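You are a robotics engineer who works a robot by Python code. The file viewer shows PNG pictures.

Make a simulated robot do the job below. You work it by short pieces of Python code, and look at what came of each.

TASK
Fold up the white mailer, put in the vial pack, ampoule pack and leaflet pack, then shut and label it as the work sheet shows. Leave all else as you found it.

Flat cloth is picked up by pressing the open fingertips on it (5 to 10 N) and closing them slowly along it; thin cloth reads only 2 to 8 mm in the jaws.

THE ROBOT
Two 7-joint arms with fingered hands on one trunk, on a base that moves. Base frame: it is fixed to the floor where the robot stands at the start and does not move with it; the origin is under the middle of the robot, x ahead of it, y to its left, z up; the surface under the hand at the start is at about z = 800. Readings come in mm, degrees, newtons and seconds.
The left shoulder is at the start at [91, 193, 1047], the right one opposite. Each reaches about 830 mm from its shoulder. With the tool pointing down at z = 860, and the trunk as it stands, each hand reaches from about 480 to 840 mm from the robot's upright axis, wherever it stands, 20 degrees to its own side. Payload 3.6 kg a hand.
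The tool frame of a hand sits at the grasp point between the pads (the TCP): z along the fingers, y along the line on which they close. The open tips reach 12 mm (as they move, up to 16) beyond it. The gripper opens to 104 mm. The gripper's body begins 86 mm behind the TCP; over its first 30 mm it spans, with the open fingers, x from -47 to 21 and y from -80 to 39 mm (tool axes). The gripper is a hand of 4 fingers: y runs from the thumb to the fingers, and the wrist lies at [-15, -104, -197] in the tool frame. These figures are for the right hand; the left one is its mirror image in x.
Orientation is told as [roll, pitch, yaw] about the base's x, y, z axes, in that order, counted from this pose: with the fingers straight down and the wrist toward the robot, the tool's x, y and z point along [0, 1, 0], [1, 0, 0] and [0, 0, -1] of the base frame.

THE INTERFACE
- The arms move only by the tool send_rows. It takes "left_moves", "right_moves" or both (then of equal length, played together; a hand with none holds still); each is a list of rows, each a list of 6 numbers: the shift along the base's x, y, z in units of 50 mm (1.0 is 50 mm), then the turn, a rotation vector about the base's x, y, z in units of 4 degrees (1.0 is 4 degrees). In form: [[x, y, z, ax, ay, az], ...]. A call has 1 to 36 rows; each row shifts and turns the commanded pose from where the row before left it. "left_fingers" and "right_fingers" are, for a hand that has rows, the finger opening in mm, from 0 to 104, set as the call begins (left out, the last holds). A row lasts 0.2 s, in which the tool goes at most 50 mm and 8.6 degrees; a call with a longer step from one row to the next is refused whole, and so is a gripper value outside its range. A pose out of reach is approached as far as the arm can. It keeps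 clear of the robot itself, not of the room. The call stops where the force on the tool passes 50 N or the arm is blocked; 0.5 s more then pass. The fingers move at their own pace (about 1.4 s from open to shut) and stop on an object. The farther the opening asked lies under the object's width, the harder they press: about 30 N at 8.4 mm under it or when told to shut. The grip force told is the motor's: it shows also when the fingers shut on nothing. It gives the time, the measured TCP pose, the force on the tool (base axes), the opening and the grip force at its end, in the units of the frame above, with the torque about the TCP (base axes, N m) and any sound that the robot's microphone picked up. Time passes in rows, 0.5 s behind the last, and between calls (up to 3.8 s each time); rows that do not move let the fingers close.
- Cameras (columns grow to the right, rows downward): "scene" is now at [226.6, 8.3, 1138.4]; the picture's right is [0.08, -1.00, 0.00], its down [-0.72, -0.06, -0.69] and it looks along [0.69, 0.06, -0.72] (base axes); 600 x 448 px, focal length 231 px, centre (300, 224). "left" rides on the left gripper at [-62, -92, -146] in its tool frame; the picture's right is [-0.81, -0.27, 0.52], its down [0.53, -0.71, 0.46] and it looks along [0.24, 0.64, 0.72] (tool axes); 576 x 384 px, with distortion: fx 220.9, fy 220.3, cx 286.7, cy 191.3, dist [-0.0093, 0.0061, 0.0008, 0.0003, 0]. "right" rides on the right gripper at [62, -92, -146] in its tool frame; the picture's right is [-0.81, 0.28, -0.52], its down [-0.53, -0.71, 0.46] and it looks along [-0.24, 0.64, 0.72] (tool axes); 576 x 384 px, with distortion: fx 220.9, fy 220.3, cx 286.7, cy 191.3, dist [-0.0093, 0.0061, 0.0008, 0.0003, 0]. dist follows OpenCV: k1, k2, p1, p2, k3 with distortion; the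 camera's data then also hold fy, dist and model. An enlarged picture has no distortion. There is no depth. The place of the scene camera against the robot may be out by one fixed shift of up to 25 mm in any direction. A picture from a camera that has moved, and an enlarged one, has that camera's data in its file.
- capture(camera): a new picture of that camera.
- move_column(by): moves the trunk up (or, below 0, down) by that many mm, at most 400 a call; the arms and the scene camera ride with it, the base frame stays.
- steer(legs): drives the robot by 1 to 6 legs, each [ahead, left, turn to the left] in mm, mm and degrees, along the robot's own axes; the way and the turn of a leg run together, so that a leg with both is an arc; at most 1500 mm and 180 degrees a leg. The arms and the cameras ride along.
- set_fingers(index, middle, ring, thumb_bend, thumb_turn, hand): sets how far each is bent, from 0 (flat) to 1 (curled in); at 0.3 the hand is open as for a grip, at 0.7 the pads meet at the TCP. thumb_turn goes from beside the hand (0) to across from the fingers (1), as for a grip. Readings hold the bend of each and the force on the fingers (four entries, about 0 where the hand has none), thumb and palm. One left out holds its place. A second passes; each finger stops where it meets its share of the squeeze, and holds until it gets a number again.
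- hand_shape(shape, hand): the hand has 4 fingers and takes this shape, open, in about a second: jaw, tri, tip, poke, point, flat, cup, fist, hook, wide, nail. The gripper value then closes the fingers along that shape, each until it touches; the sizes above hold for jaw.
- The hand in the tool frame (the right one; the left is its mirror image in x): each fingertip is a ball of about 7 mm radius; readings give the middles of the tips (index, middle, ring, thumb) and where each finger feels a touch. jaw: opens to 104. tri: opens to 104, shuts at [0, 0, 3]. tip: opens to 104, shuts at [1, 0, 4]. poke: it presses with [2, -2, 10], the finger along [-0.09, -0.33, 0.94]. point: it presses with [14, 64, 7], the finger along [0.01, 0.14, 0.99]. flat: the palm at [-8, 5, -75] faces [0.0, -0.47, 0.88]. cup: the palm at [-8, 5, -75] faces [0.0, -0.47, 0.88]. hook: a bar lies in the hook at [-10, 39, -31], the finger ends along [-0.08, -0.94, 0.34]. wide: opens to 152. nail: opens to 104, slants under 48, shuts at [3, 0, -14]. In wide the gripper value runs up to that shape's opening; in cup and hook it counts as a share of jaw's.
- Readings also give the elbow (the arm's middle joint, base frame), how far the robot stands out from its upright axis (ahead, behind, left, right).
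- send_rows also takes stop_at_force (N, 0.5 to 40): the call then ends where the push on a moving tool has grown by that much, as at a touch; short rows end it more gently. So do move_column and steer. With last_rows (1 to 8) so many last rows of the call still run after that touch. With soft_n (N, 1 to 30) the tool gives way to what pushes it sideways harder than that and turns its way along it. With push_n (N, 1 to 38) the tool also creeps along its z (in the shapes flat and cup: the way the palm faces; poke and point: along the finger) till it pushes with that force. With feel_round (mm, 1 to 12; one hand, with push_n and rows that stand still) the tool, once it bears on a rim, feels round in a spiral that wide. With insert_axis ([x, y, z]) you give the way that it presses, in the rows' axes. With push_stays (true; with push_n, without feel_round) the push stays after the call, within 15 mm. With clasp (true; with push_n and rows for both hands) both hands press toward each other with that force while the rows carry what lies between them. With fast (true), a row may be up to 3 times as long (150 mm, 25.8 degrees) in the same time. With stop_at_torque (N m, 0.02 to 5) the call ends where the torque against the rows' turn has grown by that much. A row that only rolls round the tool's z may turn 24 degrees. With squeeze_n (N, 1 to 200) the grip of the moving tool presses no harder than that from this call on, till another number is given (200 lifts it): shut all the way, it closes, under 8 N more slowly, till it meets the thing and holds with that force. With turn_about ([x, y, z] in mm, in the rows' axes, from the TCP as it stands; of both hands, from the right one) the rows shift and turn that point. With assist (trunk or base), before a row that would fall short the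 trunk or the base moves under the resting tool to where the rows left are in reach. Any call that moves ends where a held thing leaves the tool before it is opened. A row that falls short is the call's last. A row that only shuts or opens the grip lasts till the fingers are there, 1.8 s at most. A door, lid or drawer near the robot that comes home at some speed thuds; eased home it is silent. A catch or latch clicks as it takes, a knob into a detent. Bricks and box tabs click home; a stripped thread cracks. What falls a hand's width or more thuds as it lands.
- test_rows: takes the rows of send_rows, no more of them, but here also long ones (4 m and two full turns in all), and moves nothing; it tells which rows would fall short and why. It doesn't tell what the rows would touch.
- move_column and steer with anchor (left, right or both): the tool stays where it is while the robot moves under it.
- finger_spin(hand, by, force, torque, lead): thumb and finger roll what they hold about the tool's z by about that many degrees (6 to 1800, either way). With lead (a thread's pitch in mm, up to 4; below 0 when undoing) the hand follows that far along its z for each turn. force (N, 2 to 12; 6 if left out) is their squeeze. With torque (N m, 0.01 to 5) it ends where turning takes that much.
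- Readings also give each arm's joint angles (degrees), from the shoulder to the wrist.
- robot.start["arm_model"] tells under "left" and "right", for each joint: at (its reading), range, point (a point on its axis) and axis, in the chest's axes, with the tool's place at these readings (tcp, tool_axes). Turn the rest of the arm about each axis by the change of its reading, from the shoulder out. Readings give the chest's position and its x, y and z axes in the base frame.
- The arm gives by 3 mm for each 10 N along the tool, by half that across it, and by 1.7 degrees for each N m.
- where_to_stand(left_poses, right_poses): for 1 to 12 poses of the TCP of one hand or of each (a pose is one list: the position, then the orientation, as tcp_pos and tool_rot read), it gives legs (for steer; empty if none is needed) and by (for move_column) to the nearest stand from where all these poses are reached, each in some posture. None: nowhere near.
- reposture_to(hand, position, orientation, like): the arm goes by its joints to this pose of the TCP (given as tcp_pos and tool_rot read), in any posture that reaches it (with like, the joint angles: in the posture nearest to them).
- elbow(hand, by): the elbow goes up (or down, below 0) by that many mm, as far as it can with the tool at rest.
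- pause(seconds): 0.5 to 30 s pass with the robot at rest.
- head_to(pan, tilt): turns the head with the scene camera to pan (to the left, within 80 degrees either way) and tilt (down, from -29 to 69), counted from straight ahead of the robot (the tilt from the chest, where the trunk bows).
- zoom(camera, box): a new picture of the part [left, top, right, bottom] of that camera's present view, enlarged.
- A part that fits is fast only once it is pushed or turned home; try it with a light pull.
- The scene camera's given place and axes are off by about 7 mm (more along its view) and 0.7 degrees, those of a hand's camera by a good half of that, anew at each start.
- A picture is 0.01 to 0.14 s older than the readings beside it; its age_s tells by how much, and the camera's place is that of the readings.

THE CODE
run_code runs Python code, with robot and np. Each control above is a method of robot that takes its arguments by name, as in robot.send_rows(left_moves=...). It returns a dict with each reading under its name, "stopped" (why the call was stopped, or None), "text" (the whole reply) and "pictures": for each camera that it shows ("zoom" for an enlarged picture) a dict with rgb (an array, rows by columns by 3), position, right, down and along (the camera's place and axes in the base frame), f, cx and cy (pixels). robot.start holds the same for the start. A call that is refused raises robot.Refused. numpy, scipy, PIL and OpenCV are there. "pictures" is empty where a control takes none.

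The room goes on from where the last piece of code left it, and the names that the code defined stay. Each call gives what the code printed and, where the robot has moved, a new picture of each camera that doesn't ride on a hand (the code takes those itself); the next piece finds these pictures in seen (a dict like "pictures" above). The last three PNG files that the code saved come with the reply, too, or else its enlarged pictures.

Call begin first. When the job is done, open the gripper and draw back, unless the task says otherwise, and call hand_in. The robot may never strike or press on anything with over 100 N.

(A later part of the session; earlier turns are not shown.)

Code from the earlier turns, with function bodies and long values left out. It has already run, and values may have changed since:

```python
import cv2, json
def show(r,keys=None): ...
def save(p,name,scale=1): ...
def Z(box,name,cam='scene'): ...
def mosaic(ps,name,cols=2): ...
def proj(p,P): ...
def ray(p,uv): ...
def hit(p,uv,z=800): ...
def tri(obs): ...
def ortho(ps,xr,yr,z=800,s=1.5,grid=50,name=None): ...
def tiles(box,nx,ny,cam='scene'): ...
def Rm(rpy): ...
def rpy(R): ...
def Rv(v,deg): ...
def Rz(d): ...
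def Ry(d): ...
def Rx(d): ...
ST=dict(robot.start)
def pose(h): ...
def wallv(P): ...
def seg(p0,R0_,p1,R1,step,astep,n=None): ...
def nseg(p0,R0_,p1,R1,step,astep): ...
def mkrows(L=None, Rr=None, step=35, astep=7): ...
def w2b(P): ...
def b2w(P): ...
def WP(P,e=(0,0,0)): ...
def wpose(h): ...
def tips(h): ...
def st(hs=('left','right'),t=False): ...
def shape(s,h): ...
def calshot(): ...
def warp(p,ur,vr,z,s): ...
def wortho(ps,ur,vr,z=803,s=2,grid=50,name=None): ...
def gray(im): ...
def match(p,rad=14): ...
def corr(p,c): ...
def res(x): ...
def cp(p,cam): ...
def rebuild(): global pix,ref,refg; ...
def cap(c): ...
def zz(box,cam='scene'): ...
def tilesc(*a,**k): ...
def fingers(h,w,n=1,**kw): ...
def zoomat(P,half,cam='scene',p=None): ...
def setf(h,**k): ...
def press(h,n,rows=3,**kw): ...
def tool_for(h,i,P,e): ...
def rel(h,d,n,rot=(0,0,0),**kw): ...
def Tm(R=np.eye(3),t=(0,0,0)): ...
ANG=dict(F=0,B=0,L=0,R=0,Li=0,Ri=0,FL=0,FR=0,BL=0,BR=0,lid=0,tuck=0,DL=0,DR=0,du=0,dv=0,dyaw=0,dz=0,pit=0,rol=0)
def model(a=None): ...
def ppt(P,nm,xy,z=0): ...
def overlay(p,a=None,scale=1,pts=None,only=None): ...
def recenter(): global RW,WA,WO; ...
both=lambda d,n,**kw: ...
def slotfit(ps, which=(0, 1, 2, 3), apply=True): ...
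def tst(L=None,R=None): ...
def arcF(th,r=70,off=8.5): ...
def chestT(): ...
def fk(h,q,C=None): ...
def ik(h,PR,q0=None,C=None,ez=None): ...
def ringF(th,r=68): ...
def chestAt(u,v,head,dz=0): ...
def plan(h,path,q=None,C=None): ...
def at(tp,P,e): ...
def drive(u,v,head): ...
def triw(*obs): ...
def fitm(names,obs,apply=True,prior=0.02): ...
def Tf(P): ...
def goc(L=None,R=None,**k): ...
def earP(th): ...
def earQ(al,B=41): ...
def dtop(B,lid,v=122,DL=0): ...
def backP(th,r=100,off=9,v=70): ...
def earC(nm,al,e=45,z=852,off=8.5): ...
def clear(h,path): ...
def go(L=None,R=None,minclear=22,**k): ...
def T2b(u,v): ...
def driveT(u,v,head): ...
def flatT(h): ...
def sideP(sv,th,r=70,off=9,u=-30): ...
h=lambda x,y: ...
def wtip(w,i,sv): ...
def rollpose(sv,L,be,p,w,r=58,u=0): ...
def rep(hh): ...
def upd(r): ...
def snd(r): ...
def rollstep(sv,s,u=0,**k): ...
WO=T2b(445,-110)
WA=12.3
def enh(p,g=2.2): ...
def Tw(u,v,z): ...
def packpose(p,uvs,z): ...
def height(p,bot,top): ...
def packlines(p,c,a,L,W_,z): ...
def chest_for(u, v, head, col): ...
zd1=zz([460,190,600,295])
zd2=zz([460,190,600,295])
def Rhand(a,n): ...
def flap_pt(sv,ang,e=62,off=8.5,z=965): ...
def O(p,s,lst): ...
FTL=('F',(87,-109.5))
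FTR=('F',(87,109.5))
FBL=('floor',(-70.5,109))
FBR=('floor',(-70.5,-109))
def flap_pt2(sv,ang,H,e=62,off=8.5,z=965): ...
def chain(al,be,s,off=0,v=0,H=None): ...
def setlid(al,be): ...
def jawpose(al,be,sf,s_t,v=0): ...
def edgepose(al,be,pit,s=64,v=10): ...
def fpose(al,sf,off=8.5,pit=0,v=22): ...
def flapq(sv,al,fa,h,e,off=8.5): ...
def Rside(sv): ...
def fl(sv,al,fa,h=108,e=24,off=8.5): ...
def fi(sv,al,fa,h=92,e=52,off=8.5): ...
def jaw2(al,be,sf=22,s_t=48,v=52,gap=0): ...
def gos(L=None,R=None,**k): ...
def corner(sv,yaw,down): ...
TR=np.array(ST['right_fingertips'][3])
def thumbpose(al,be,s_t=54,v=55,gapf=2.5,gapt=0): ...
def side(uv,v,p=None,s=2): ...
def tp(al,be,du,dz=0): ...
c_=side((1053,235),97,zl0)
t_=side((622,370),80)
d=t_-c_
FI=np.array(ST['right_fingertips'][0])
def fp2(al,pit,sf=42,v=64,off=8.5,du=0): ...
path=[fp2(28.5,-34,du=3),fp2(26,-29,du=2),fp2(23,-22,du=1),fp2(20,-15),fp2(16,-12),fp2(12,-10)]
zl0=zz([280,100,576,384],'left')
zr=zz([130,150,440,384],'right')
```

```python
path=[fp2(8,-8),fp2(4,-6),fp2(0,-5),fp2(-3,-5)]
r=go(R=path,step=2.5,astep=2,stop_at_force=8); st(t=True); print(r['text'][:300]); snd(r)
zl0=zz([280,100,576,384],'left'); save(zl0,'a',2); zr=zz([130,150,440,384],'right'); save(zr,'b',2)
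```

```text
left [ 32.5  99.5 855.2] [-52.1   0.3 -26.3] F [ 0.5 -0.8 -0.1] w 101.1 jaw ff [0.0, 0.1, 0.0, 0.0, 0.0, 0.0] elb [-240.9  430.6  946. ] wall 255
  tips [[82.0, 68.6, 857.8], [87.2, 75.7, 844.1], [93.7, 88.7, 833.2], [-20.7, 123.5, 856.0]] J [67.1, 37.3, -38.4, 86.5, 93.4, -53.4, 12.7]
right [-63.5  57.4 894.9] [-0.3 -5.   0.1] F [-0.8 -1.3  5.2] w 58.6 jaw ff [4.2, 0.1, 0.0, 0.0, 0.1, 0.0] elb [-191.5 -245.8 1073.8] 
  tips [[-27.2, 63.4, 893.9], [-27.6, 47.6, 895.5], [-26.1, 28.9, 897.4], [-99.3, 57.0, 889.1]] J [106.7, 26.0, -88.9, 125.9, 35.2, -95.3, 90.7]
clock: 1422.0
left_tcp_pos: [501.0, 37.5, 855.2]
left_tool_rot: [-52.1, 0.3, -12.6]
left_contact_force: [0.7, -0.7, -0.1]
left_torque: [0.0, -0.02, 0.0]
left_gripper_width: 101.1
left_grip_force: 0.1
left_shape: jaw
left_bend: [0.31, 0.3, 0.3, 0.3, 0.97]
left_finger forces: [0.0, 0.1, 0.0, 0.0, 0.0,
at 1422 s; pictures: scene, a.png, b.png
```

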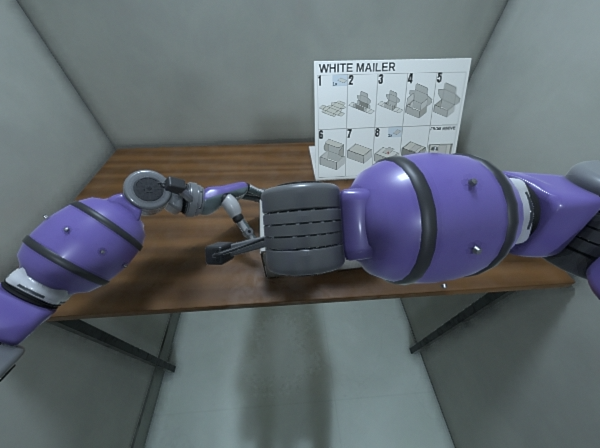

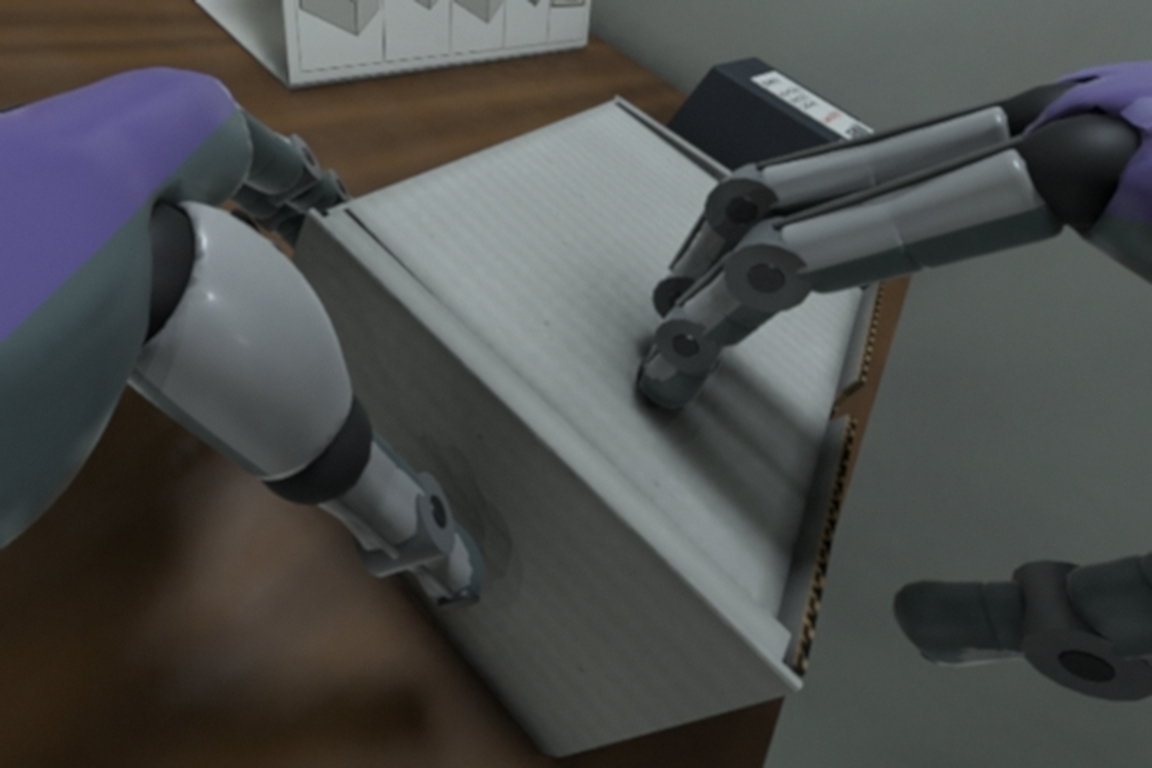

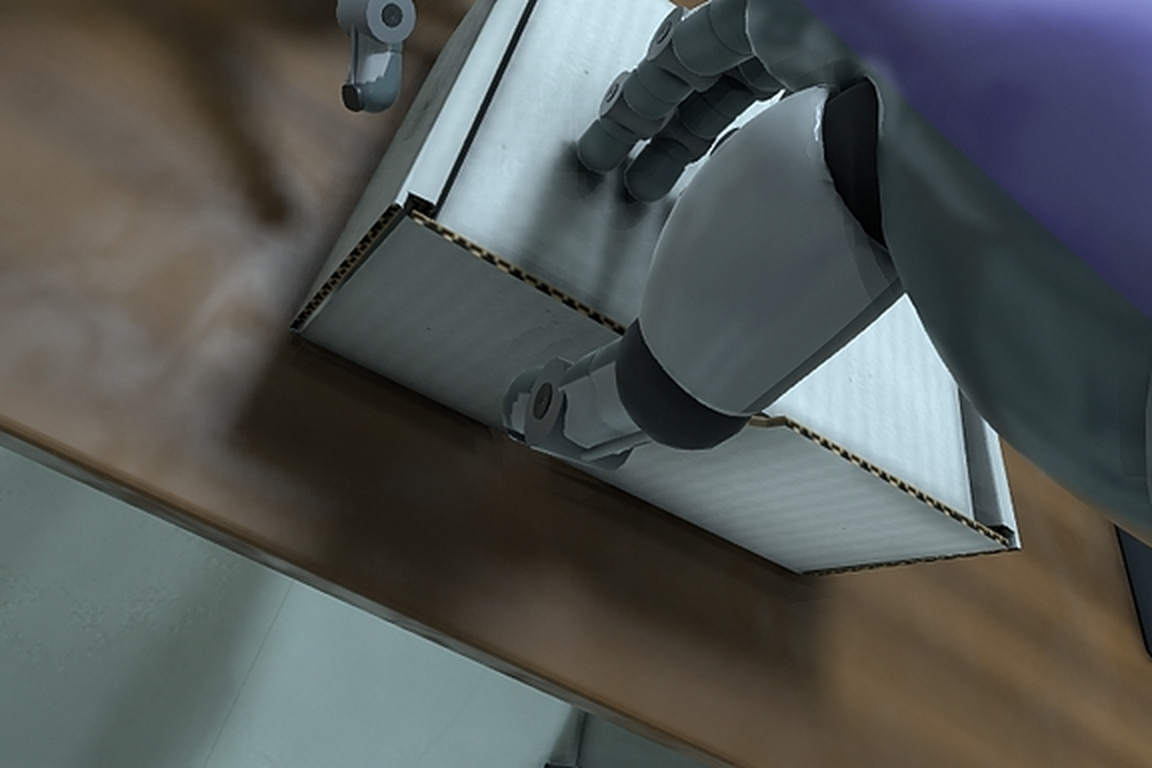

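```python
upd(robot.pause(seconds=6)); st(['right'])
r=rel('right',(0,0,16),8); upd(robot.pause(seconds=2)); st(['right'],True)
zl0=zz([280,100,576,384],'left'); save(zl0,'a',2)
gos(R=[((-55,50,960),(0,-5,0)),((-40,-60,1010),(0,-8,20)),((-50,-190,1010),(0,-10,55))],step=22); upd(robot.pause(seconds=3)); st(['right'])
zl1=zz([280,100,576,384],'left'); save(zl1,'b',2); zt=zz([230,160,400,287]); save(zt,'c',2)
```

```text
right [-64.1  57.2 895.3] [-0.3 -5.2  0.1] F [-1.9  0.5  4.8] w 58.3 jaw ff [0.0, 5.0, 0.1, 0.0, 0.0, 0.0] elb [-191.5 -245.8 1073.8] 
right [-62.4  56.8 909.3] [-0.2 -4.8  0. ] F [0.5 0.6 0.4] w 58.3 jaw ff [0.0, 0.1, 0.1, 0.0, 0.0, 0.0] elb [-189.4 -245.6 1081.1] 
  tips [[-26.1, 62.8, 908.2], [-26.7, 45.7, 909.0], [-25.0, 28.2, 911.6], [-98.2, 56.5, 903.6]] J [107.8, 25.8, -87.0, 126.2, 37.6, -96.5, 89.9]
right [ -52.1 -189.1 1010.2] [ 0.  -9.9 54.7] F [-0.4  1.1  0. ] w 58.3 jaw ff [0.1, 0.0, 0.1, 0.1, 0.1, 0.0] elb [-382.8 -409.4 1127.8]
at 1438 s; pictures: scene, a.png, b.png, c.png
```

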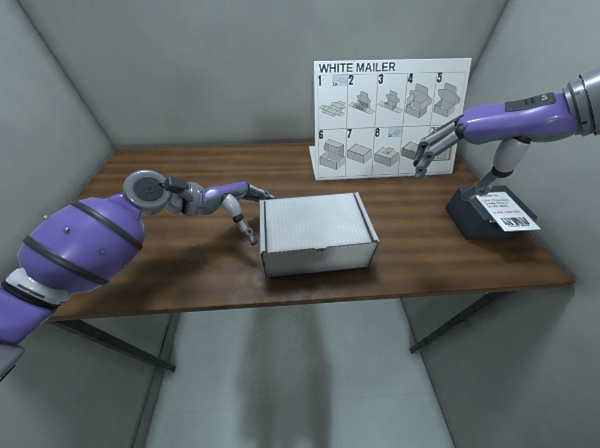

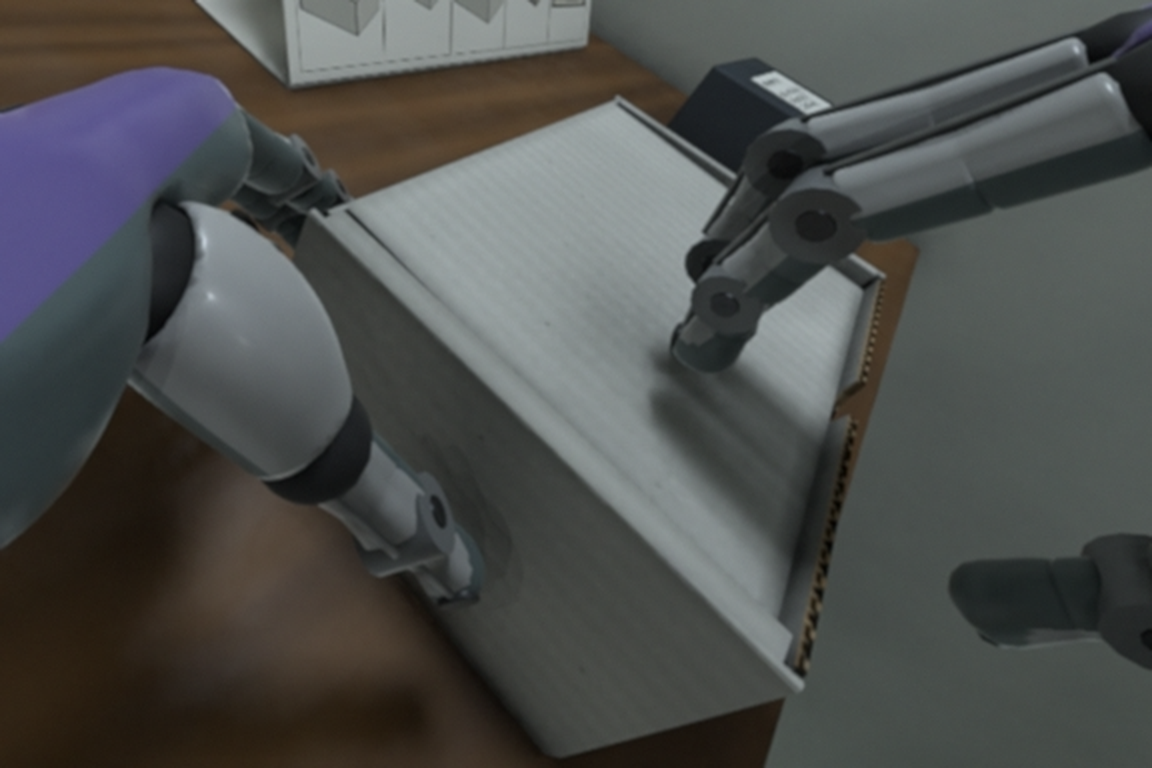

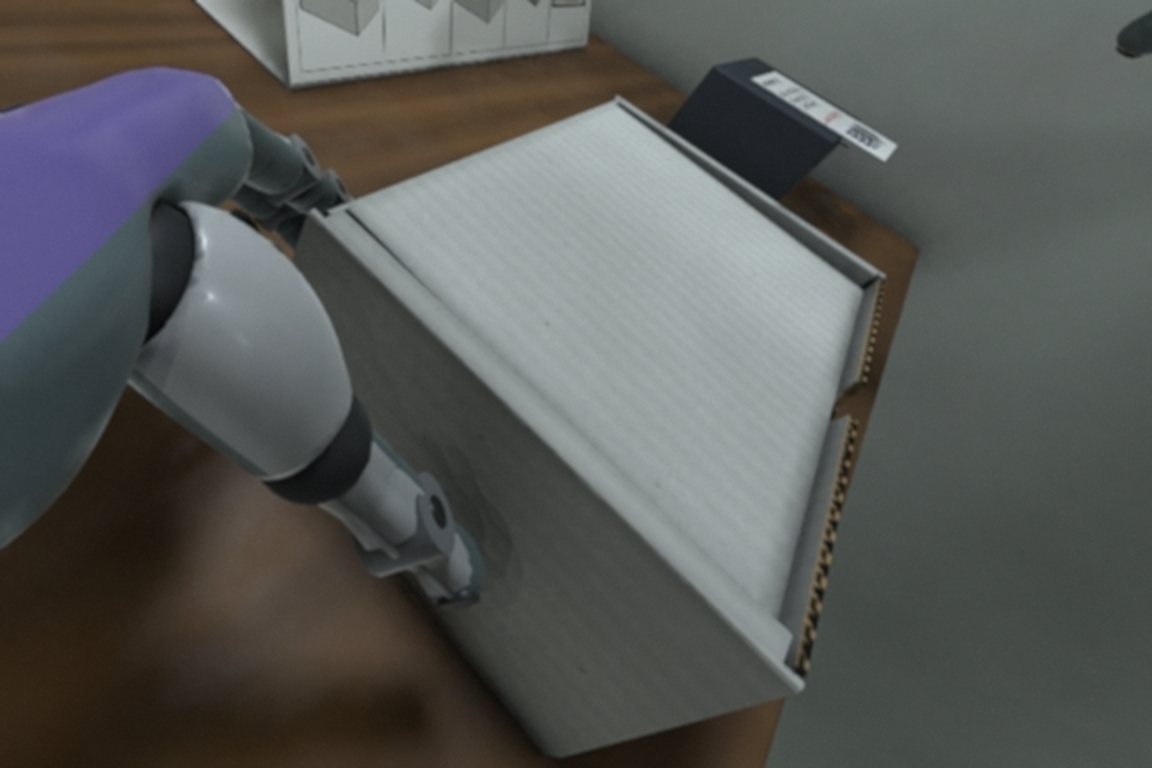

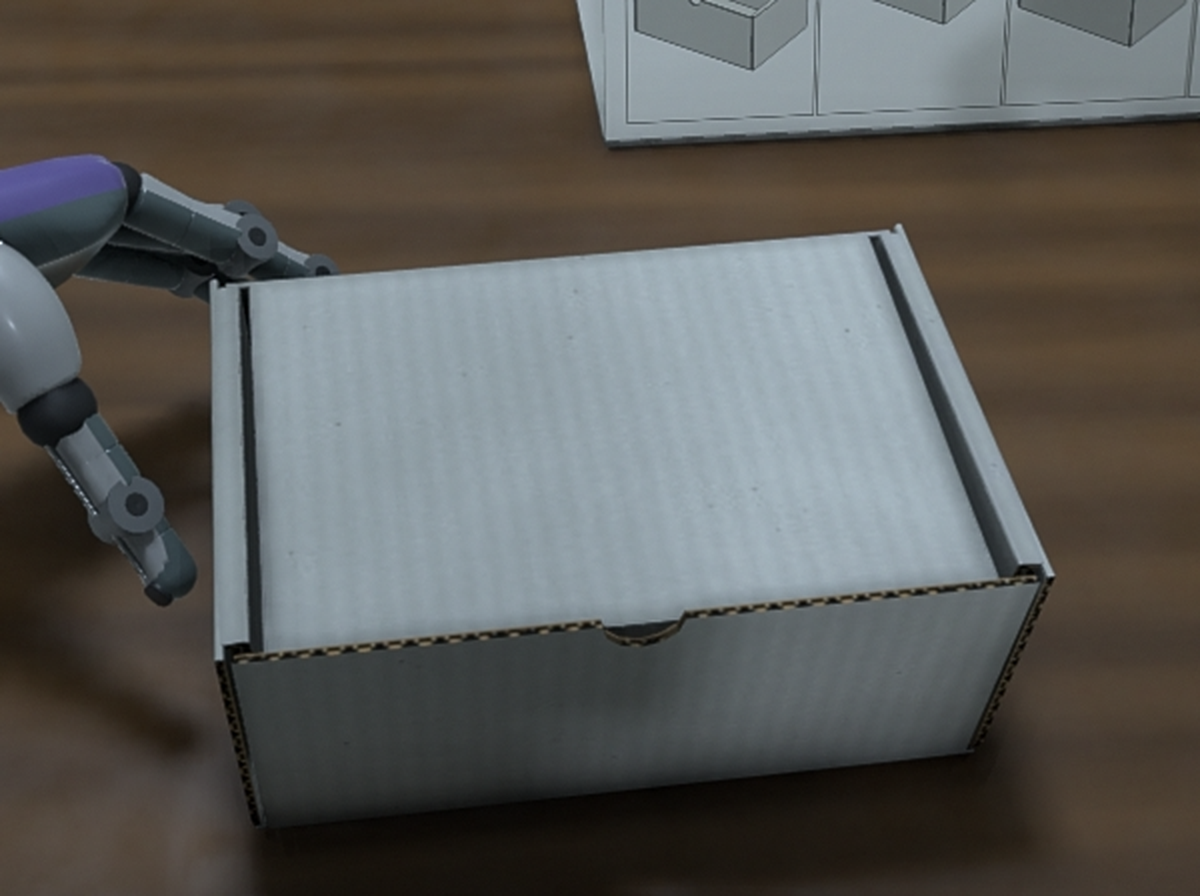

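```python
pl_,Rl_=wpose('left'); gos(L=[(pl_+[14,10,0],Rl_),(pl_+[18,80,20],Rl_),((10,250,960),(-30,0,-35))],step=14)
gos(R=((-70,-230,1060),(0,-25,50)),step=20)
ANG.update(setlid(-3,89))
zt=zz([230,160,400,287]); save(zt,'c',2)
zs=zz([412,122,468,172]); save(zs,'a',2); zd=zz([440,175,550,250]); save(zd,'b',2)
```

```text
at 1443 s; pictures: scene, c.png, a.png, b.png
```

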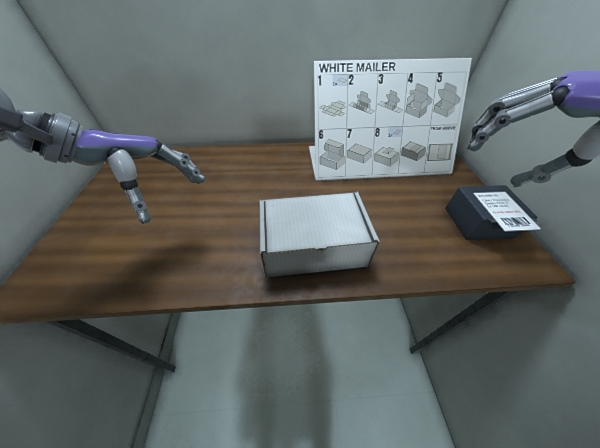

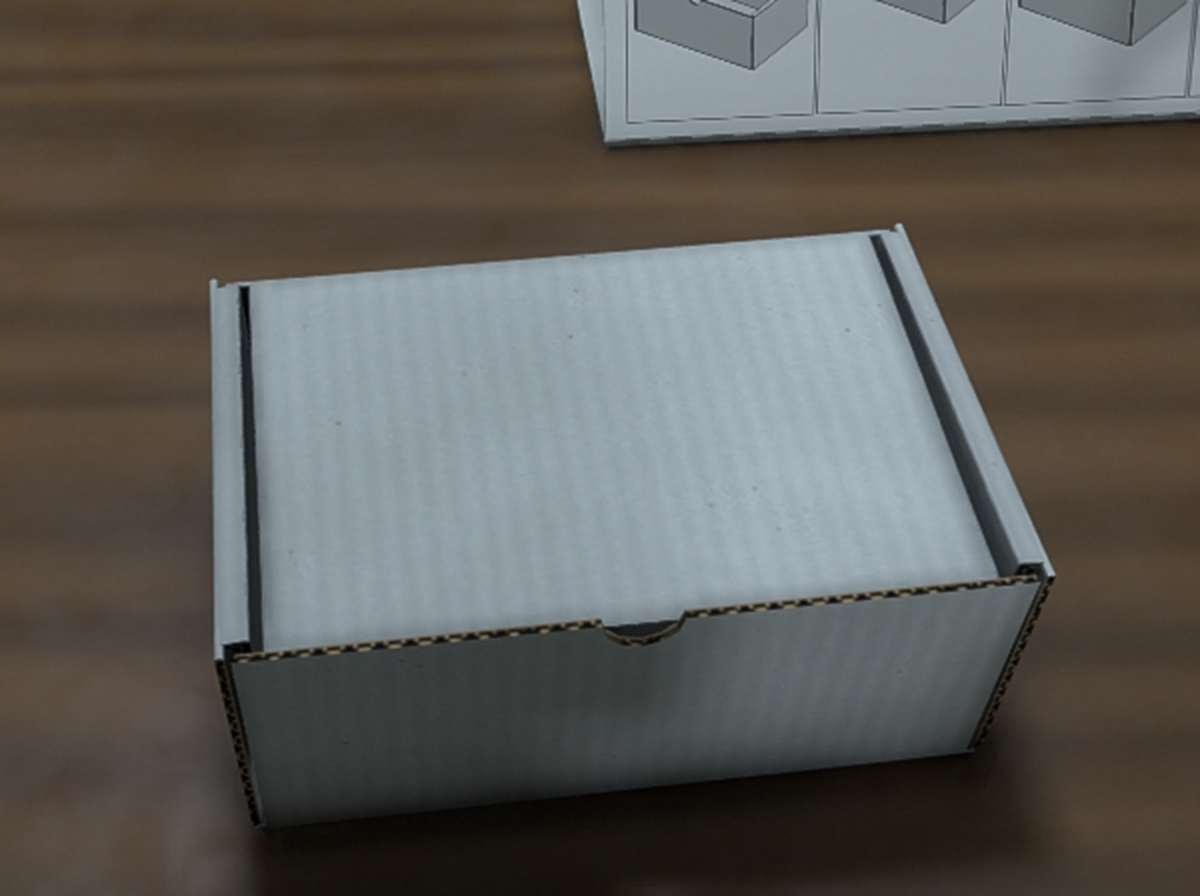

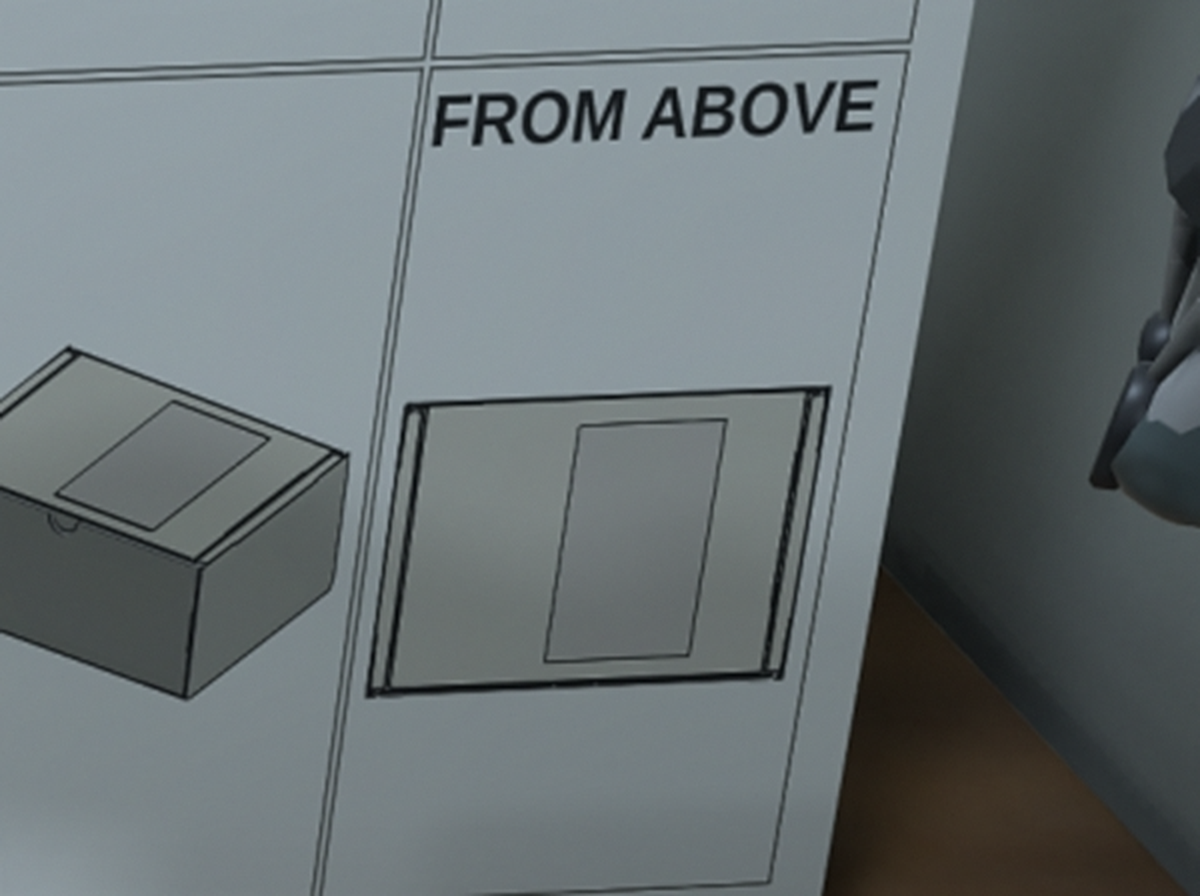

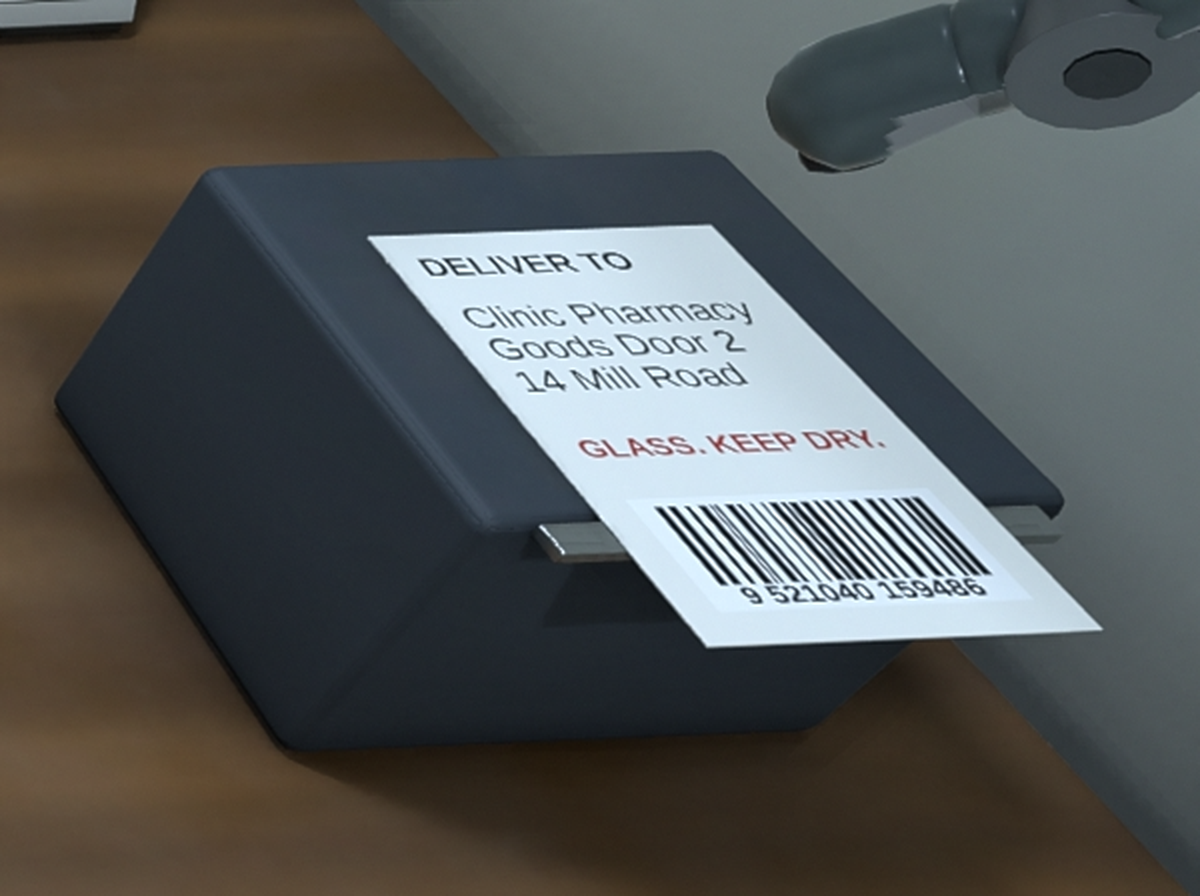

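```python
H=cv2.getPerspectiveTransform(np.float32([(405,404),(831,386),(782,679),(367,696)]),np.float32([(71,110.5),(71,-110.5),(-71,-110.5),(-71,110.5)]))
Lq=cv2.perspectiveTransform(np.float32([[(580,425),(727,419),(690,655),(544,661)]]),H)[0]; print(Lq,'centre',Lq.mean(0))
obs=O(zt,2,[((214,660),*FTL),((1056,575),*FTR),((258,828),*FBL),((974,752),*FBR),((211,280),'L',(88,-70.5)),((902,224),'R',(88,70.5))])
fitm(['du','dv','dyaw'],obs); recenter(); print('box T',Tf(WO),WA-12)
LB=[]
for a,b,c in [((233,146),(221,140),(367,237)),((379,131),(381,141),(713,225)),(None,(580,354),(1103,630)),((443,360),(389,353),(707,647))]:
    o=[(zd2,np.array(b,float)),(zd,np.array(c)/2)]+([(zd1,np.array(a,float))] if a else [])
    X,e=tri(o); LB.append(X); print(Tf(X),X[2].round(1),np.round(e,1))
LB=np.array(LB); print([np.linalg.norm(LB[i]-LB[(i+1)%4]).round(1) for i in range(4)])
for z in (872,876,880): print(z,[Tf(hit(zd,np.array(c)/2,z)).round(1).tolist() for c in [(367,237),(713,225),(1103,630),(707,647)]])
print('disp bottom',[Tf(hit(zd,np.array(c)/2,800.5)).round(1).tolist() for c in [(54,408),(288,752),(812,730)]],'bar',[Tf(hit(zd,np.array(c)/2,876)).round(1).tolist() for c in [(540,525),(560,556),(1060,535)]])
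```

```text
[[ 57.4  17.5]
 [ 57.4 -59. ]
 [-57.1 -59.2]
 [-57.1  18.3]] centre [  0.1 -20.6]
{'du': -4.8, 'dv': -1.7, 'dyaw': 2.1} res mm [0.6 0.7 1.  1.5 0.6 0.5]
frame [488.6 -69.6   0. ] 15.83
box T [ 463.5 -169.7] 3.8293735724566194
[ 537.9 -548.1] 876.4 [0.5 0.3 0.3]
[ 537.9 -624.1] 876.3 [1.  0.6 0.6]
[ 428.9 -632.5] 869.4 [0.2 0.2]
[ 424.3 -547.9] 875.9 [0.7 0.4 0.4]
[np.float64(76.1), np.float64(109.6), np.float64(85.0), np.float64(113.6)]
872 [[542.3, -553.3], [542.1, -630.4], [427.0, -629.1], [427.0, -552.8]]
876 [[537.9, -548.5], [537.7, -624.7], [423.9, -623.5], [423.9, -548.0]]
880 [[533.5, -543.7], [533.3, -619.1], [420.8, -617.8], [420.8, -543.2]]
disp bottom [[563.5, -528.8], [458.6, -529.8], [458.3, -646.1]] bar [[455.0, -535.6], [447.1, -534.6], [447.2, -633.0]]
at 1443 s; pictures: none, as the robot has not moved
```

```python
def RT_(yawT,pit): return Rz(yawT-(WA-12))@Rm((0,pit,0))
print(Tf(np.array([*ST['robot x, y, heading'][:2],0])),ST['robot x, y, heading'][2]-12)
for (ub,vb,hd) in [(-160,-200,0),(-160,-250,0),(-160,-200,-12),(-200,-250,-10)]:
  C=chest_for(ub,vb,hd,100)
  for yw in (0,-15):
    out=[]
    for ez in (850,950,1020):
        q,err,pts=ik('right',WP(Tw(435,-586,876),RT_(yw,-72)),[30,40,0,100,40,-40,0],C,ez=ez)
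        out.append('%s e%.0f elb%s z%.0f wr%s'%(q.round(0).astype(int).tolist(),err,Tf(pts[3]).round(0).astype(int).tolist(),pts[3][2],Tf(pts[5]).round(0).astype(int).tolist()))
    print((ub,vb,hd),yw); print('   '+'\n   '.join(out))
```

```text
[-55.1 -94.1] -3.5999999999999996
(-160, -200, 0) 0
   [28, 28, 10, 89, 2, 20, 27] e0 elb[-67, -542] z860 wr[215, -601]
   [33, 55, -24, 89, 73, 40, -20] e0 elb[-51, -640] z945 wr[215, -601]
   [57, 67, -64, 89, 92, 58, -23] e0 elb[-8, -669] z1009 wr[215, -601]
(-160, -200, 0) -15
   [28, 20, 8, 95, 52, 17, -33] e0 elb[-68, -505] z843 wr[219, -544]
   [38, 54, -35, 95, 99, 54, -49] e0 elb[-34, -636] z945 wr[219, -544]
   [67, 64, -77, 95, 113, 72, -43] e0 elb[16, -661] z1008 wr[219, -544]
(-160, -250, 0) 0
   [27, 26, 4, 94, 21, 17, 5] e0 elb[-73, -580] z854 wr[215, -601]
   [36, 55, -33, 94, 84, 44, -33] e0 elb[-40, -687] z945 wr[215, -601]
   [64, 65, -75, 94, 99, 62, -33] e0 elb[10, -713] z1008 wr[215, -601]
(-160, -250, 0) -15
   [27, 21, -1, 98, 71, 24, -54] e0 elb[-70, -554] z843 wr[219, -544]
   [45, 53, -47, 98, 104, 61, -56] e0 elb[-13, -680] z944 wr[219, -544]
   [75, 60, -89, 99, 117, 79, -49] e0 elb[44, -699] z1008 wr[219, -544]
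(-160, -200, -12) 0
   [42, 24, -7, 81, 1, 20, 26] e0 elb[-68, -544] z861 wr[215, -601]
   [58, 48, -51, 81, 75, 39, -20] e0 elb[-52, -640] z943 wr[215, -601]
   [84, 53, -93, 81, 96, 58, -22] e0 elb[-10, -666] z1008 wr[215, -601]
(-160, -200, -12) -15
   [40, 16, -6, 87, 43, 16, -29] e0 elb[-67, -499] z842 wr[219, -544]
   [62, 46, -61, 87, 101, 54, -49] e0 elb[-35, -634] z942 wr[219, -544]
   [88, 49, -100, 87, 117, 71, -42] e0 elb[13, -655] z1009 wr[219, -544]
(-200, -250, -10) 0
   [46, 20, -11, 79, 11, 18, 12] e0 elb[-72, -571] z858 wr[215, -601]
   [65, 43, -59, 79, 84, 42, -30] e0 elb[-45, -672] z942 wr[215, -601]
   [89, 47, -99, 79, 104, 60, -28] e0 elb[0, -692] z1008 wr[215, -601]
(-200, -250, -10) -15
   [44, 6, -3, 83, 33, 15, -28] e0 elb[-67, -500] z839 wr[219, -544]
   [69, 40, -68, 83, 107, 58, -53] e0 elb[-25, -660] z942 wr[219, -544]
   [92, 41, -105, 83, 123, 75, -45] e0 elb[25, -674] z1009 wr[219, -544]
at 1443 s; pictures: none, as the robot has not moved
```

```python
upd(robot.elbow(hand='right',by=-170)); st(['right'],True)
driveT(-170,-110,-4); st(['right'],True)
shape('tri','right')
Rl_=RT_(-15,-72)
path=[(Tw(340,-420,990),RT_(25,-45)),(Tw(350,-460,910),RT_(-5,-68)),(Tw(350,-480,895),Rl_)]
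plan('right',path); print(clear('right',path))
gos(R=path,step=20,astep=6,right_fingers=30); st(['right'],True); print(Tf(ST['right_elbow']))
```

```text
right [ -74.7 -227.  1059.1] [ -0.5 -25.1  48.2] F [-0.3 -0.2 -0.8] w 58.3 jaw ff [0.0, 0.0, 0.0, 0.0, 0.1, 0.0] elb [-370.1 -339.1  975.8] 
  tips [[-56.2, -197.4, 1070.6], [-44.1, -209.4, 1071.3], [-30.6, -220.6, 1074.4], [-95.6, -250.8, 1041.3]] J [59.9, 47.1, 15.0, 108.3, 95.5, -91.4, -27.8]
base now W [-630.3  101.1    0. ] -7.9 None
right [-190.9 -236.9 1057.7] [ -0.5 -24.8  47.8] F [-0.6  0.7  0.8] w 58.3 jaw ff [0.0, 0.1, 0.0, 0.0, 0.0, 0.1] elb [-487.4 -346.   975.6] 
  tips [[-172.2, -207.4, 1069.0], [-160.1, -219.5, 1069.7], [-146.7, -230.8, 1072.8], [-212.0, -260.6, 1040.1]] J [59.9, 47.1, 15.0, 108.3, 95.5, -91.5, -27.7]
r [ 38  24  26 120  71 -65 -31] err 0.0 elb [-535. -244.  868.] wr [-333. -333. 1056.] wall -449
r [ 29 -10  34 113  84 -35 -82] err 0.1 elb [-558.  -65.  831.] wr [-354. -263.  887.] wall -272
r [  33  -18   40  109   96  -33 -104] err 0.0 elb [-533.  -24.  842.] wr [-347. -245.  857.] wall -229
113.21572863632514
right [-133.3 -302.   895.1] [  0.1 -72.4 -18.8] F [ 0.5 -0.   0.1] w 28.4 tri ff [0.0, 0.0, 0.1, 0.1, 0.0, 0.0] elb [-577.3  -71.3  826.5] 
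  tips [[-121.4, -298.1, 914.2], [-126.3, -313.8, 914.8], [-194.8, -308.1, 905.1], [-136.9, -300.7, 872.4]] J [25.7, -7.5, 27.8, 108.8, 112.0, -19.4, -111.6]
[-107.7 -279.4]
at 1452 s; pictures: scene
```

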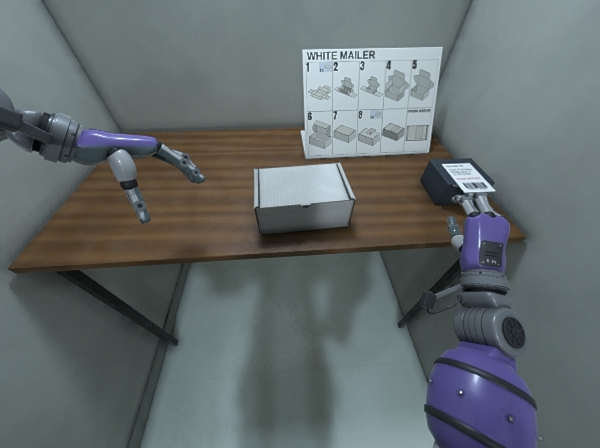

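```python
R0=RT_(0,-72)
route=[(Tw(355,-520,885),RT_(-5,-72)),(Tw(370,-586,877),R0),(Tw(435,-586,876),R0),(Tw(340,-586,890),R0),(Tw(340,-480,920),R0),(Tw(350,-380,930),R0),(Tw(360,-280,930),RT_(2,-72)),(Tw(400,-195,920),RT_(4,-72)),(Tw(420,-193,900),RT_(4,-72))]
plan('right',route); print(clear('right',route))
rows=mkrows(None,[WP(*q) for q in route],45,7); t=robot.test_rows(**{k:v[:36] for k,v in rows.items()}); print(len(rows['right_moves']),t['text'])
pr=cap('right'); save(pr,'a',2)
```

```text
r [  64    9   41   20  163 -114 -155] err 57.2 elb [-405. -190.  899.] wr [-225. -304.  704.] wall -387
r [  30   25   23   80  148  -34 -120] err 0.1 elb [-578. -244.  864.] wr [-341. -409.  838.] wall -452
r [  43   25   18   67  146  -36 -123] err 0.0 elb [-512. -250.  876.] wr [-277. -414.  838.] wall -453
r [  23   26   26   88  148  -32 -117] err 0.0 elb [-609. -243.  864.] wr [-371. -407.  852.] wall -453
r [  17   19   18  109  144  -15 -118] err 0.0 elb [-635. -205.  851.] wr [-364. -302.  882.] wall -416
r [  18   11    6  118  138   -5 -124] err 0.0 elb [-628. -158.  837.] wr [-348. -203.  892.] wall -369
r [  58  -11   19   36  162 -114 -171] err 21.5 elb [-407.  -72.  883.] wr [-168. -103.  722.] wall -269
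r [  65  -22   41   29  135 -114 -171] err 49.4 elb [-385.  -28.  909.] wr [-156.  -32.  731.] wall -224
r [  67  -21   51   25  127 -114 -171] err 66.9 elb [-377.  -35.  914.] wr [-158.  -35.  724.] wall -230
35.929172442097524
39 every row is in reach
right fingertips at the last pose, as now bent (base frame): [[426.0, -158.0, 947.0], [430.0, -174.0, 947.0], [370.0, -206.0, 938.0], [413.0, -169.0, 905.0]]
at 1452 s; pictures: scene, a.png
```

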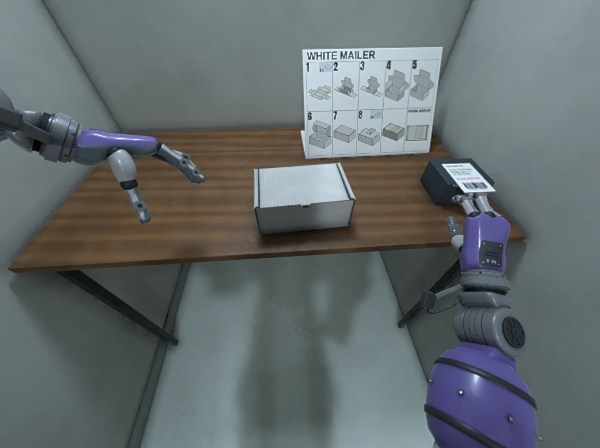

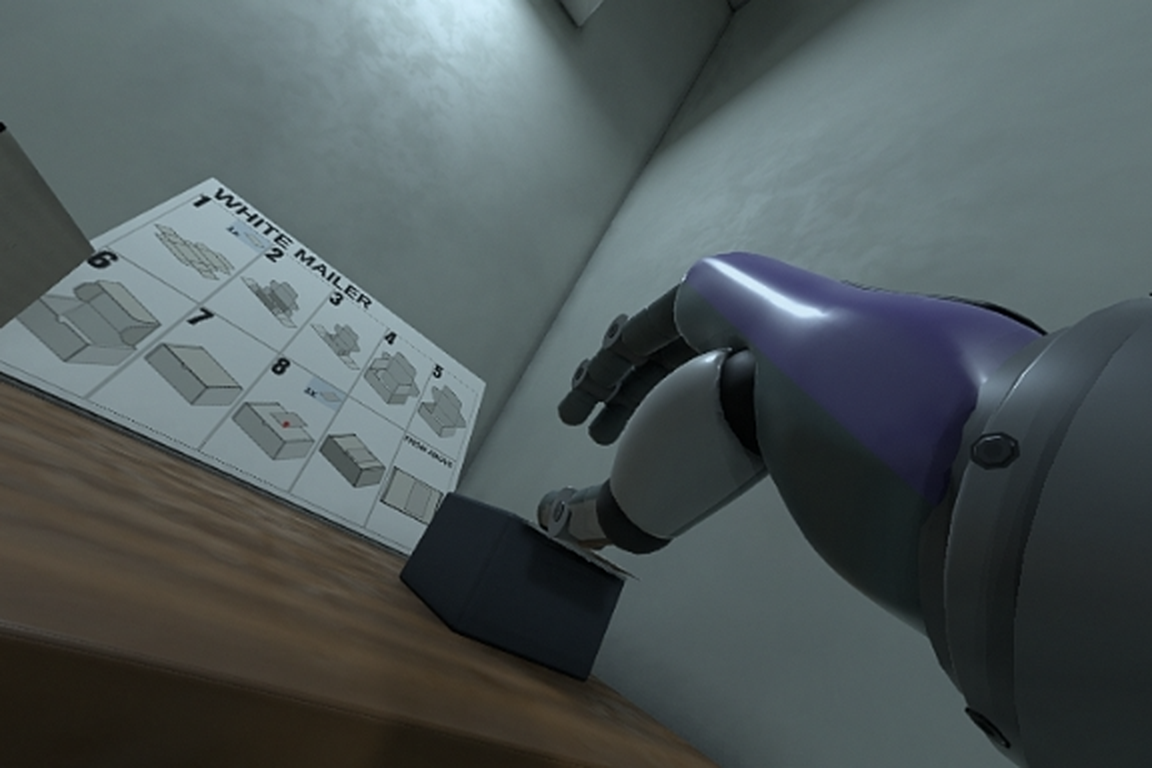

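```python
q1=(Tw(320,-480,950),RT_(-8,-72)); gos(R=q1,step=15); st(['right'],True)
J=np.array(ST['right_joint angles']); like=[J[0],J[1],J[2],J[3],J[4]-180,-J[5],J[6]+180]; print(like)
plan('right',[q1],q=like)
r=upd(robot.reposture_to(hand='right',position=list(ST['right_tcp_pos']),orientation=list(ST['right_tool_rot']),like=[float(x) for x in like])); print(r['stopped']); st(['right'],True); print(Tf(ST['right_elbow']))
plan('right',route)
```

```text
right [-164.  -299.   950.8] [  0.2 -71.8 -12.2] F [ 0.4  0.1 -0.7] w 28.4 tri ff [0.0, 0.0, 0.1, 0.1, 0.1, 0.0] elb [-653.9 -185.5  847.4] 
  tips [[-177.0, -289.3, 966.8], [-181.2, -305.2, 966.4], [-195.9, -314.4, 899.1], [-144.1, -302.9, 939.9]] J [13.7, 16.3, 18.0, 121.3, 116.6, -2.2, -94.5]
[np.float64(13.7), np.float64(16.3), np.float64(18.0), np.float64(121.3), np.float64(-63.400000000000006), np.float64(2.2), np.float64(85.5)]
r [ 59   7  23  35  -1 114  18] err 7.0 elb [-420. -173.  884.] wr [-203. -290.  733.] wall -370
None
right [-163.5 -298.1  950.4] [  0.4 -72.  -12.5] F [-0.   0.3 -0.6] w 28.4 tri ff [0.1, 0.0, 0.1, 0.1, 0.0, 0.0] elb [-653.9 -185.5  847.4] 
  tips [[-176.6, -288.3, 966.4], [-180.8, -304.3, 965.9], [-195.2, -313.4, 898.6], [-143.6, -302.0, 939.6]] J [13.6, 16.3, 17.9, 121.0, -47.4, 2.3, 69.4]
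[-176.6 -398.5]
r [ 62  11  23  19   0 114  22] err 57.3 elb [-409. -197.  900.] wr [-225. -304.  704.] wall -393
r [26 35 12 80 -4 31 41] err 0.1 elb [-596. -281.  887.] wr [-341. -409.  838.] wall -490
r [41 34  5 66 -7 32 41] err 0.0 elb [-528. -282.  894.] wr [-277. -414.  838.] wall -487
r [19 35 17 88 -4 29 43] err 0.0 elb [-628. -279.  890.] wr [-371. -407.  852.] wall -490
r [ 16  25  14 109  -8  13  38] err 0.0 elb [-644. -230.  864.] wr [-364. -302.  882.] wall -442
r [ 17  13   5 118 -15   4  30] err 0.0 elb [-630. -167.  840.] wr [-348. -203.  892.] wall -378
r [ 58  -5  -2  34   0 114   1] err 20.3 elb [-408.  -95.  882.] wr [-167. -102.  722.] wall -292
r [ 65 -11  -9  21   0 114  -7] err 44.9 elb [-377.  -64.  908.] wr [-153.  -30.  729.] wall -259
r [ 67 -11  -9  16   0 114  -7] err 63.2 elb [-369.  -65.  915.] wr [-156.  -32.  722.] wall -259
at 1457 s; pictures: scene
```

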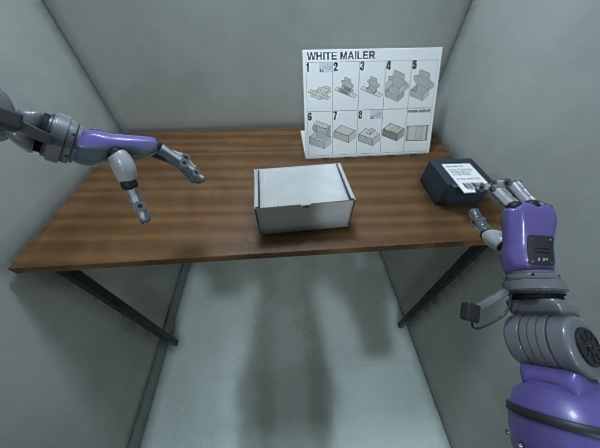

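```python
print(ST['right_tcp_pos'],ST['right_tool_rot'],ST['right_fingertips'])
print(pose('right')[1].round(2)); print(wpose('right')[1].round(2)); print(RT_(-8,-72).round(2)); print(WP(*q1)[1].round(2))
E,pts=fk('right',np.array(ST['right_joint angles'],float)); print(E.round(2)); print(b2w(pts[5]))
```

```text
[412.6, -401.0, 950.4] [0.4, -72.0, 3.3] [[7.5, 21.2, 3.8], [-9.0, 21.9, 4.0], [-25.6, -7.5, -56.7], [0.0, -22.8, 3.2]]
[[-0.  -0.8  0.6]
 [ 1.  -0.1 -0. ]
 [ 0.1  0.6  0.8]]
[[ 0.2 -0.8  0.6]
 [ 1.   0.1 -0.2]
 [ 0.1  0.6  0.8]]
[[ 0.2 -0.8  0.6]
 [ 1.   0.1 -0.2]
 [ 0.1  0.6  0.8]]
[[-0.1 -0.8  0.6]
 [ 1.  -0.1 -0. ]
 [ 0.1  0.6  0.8]]
[[  -0.1    0.3    0.9  412. ]
 [   1.     0.     0.1 -401.6]
 [   0.     0.9   -0.3  952.1]
 [   0.     0.     0.     1. ]]
[-382.4 -266.8  913.5]
at 1457 s; pictures: none, as the robot has not moved
```

```python
R0=np.array([[0,1,0],[1,0,0],[0,0,-1.]])
st(['right'],True)
RLB=RT_(0,-72)
route=[(Tw(345,-520,900),RT_(-4,-72)),(Tw(375,-586,879),RLB),(Tw(435,-586,876),RLB),(Tw(340,-586,890),RLB),(Tw(340,-480,920),RLB),(Tw(350,-380,930),RLB),(Tw(360,-280,930),RT_(2,-72)),(Tw(400,-195,920),RT_(4,-72)),(Tw(420,-193,900),RT_(4,-72))]
plan('right',route); print(clear('right',route[:3]))
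gos(R=route[0],step=15); print(Tf(ST['right_elbow']),ST['right_joint angles'])
gos(R=(Tw(375,-583,879),RLB),step=10,stop_at_force=4); st(['right'],True); print(Tf(ST['right_elbow']),Tf(pose('right')[0]))
pr=cap('right'); zr=zz([200,150,420,340],'right'); save(zr,'a',2); zd=zz([410,145,540,245]); save(zd,'b',2)
```

```text
right [-163.5 -298.1  950.4] [  0.4 -72.  -12.5] F [-0.   0.3 -0.6] w 28.4 tri ff [0.1, 0.0, 0.1, 0.1, 0.0, 0.0] elb [-653.9 -185.5  847.4] 
  tips [[-152.0, -292.9, 969.4], [-155.1, -309.1, 970.0], [-223.9, -311.3, 960.7], [-167.4, -297.2, 927.7]] J [13.6, 16.3, 17.9, 121.0, -47.4, 2.3, 69.4]
r [ 21  15  24 102 -43  21  65] err 0.0 elb [-614. -187.  843.] wr [-362. -326.  862.] wall -397
r [ 32  23  26  80 -39  35  64] err 0.0 elb [-566. -235.  860.] wr [-337. -410.  841.] wall -442
r [ 44  22  22  66 -41  37  60] err 0.0 elb [-505. -240.  873.] wr [-277. -414.  838.] wall -443
r [ 25  23  29  88 -39  34  68] err 0.0 elb [-601. -232.  859.] wr [-371. -407.  852.] wall -441
r [ 18  17  19 109 -43  17  68] err 0.0 elb [-631. -195.  848.] wr [-364. -302.  882.] wall -406
r [ 18  10   7 118 -49   5  63] err 0.0 elb [-628. -153.  837.] wr [-348. -203.  892.] wall -365
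r [ 19   0  -5 119 -56   2  56] err 0.0 elb [-613.  -95.  830.] wr [-331. -111.  892.] wall -305
r [ 25 -14  -8 108 -61   7  47] err 0.0 elb [-571.  -18.  840.] wr [-285.  -37.  882.] wall -226
r [ 28 -19  -2 101 -59  14  42] err 0.0 elb [-551.    1.  847.] wr [-265.  -36.  862.] wall -206
35.9985216608859
[-135.7 -399.2] [21.1, 15.1, 23.9, 102.5, -43.7, 20.7, 66.2]
right [-116.8 -405.4  879.5] [ -1.  -72.1  -2.5] F [ 0.2  0.2 -0.5] w 28.4 tri ff [0.0, 0.0, 0.1, 0.0, 0.1, 0.1] elb [-570.2 -234.9  857.7] 
  tips [[-106.2, -398.4, 898.5], [-106.8, -414.9, 899.2], [-174.5, -427.5, 889.9], [-120.7, -405.3, 856.8]] J [31.4, 22.6, 25.5, 80.8, -39.2, 35.4, 64.7]
[ -89.7 -442.2] [ 374.1 -582. ]
at 1462 s; pictures: scene, a.png, b.png
```

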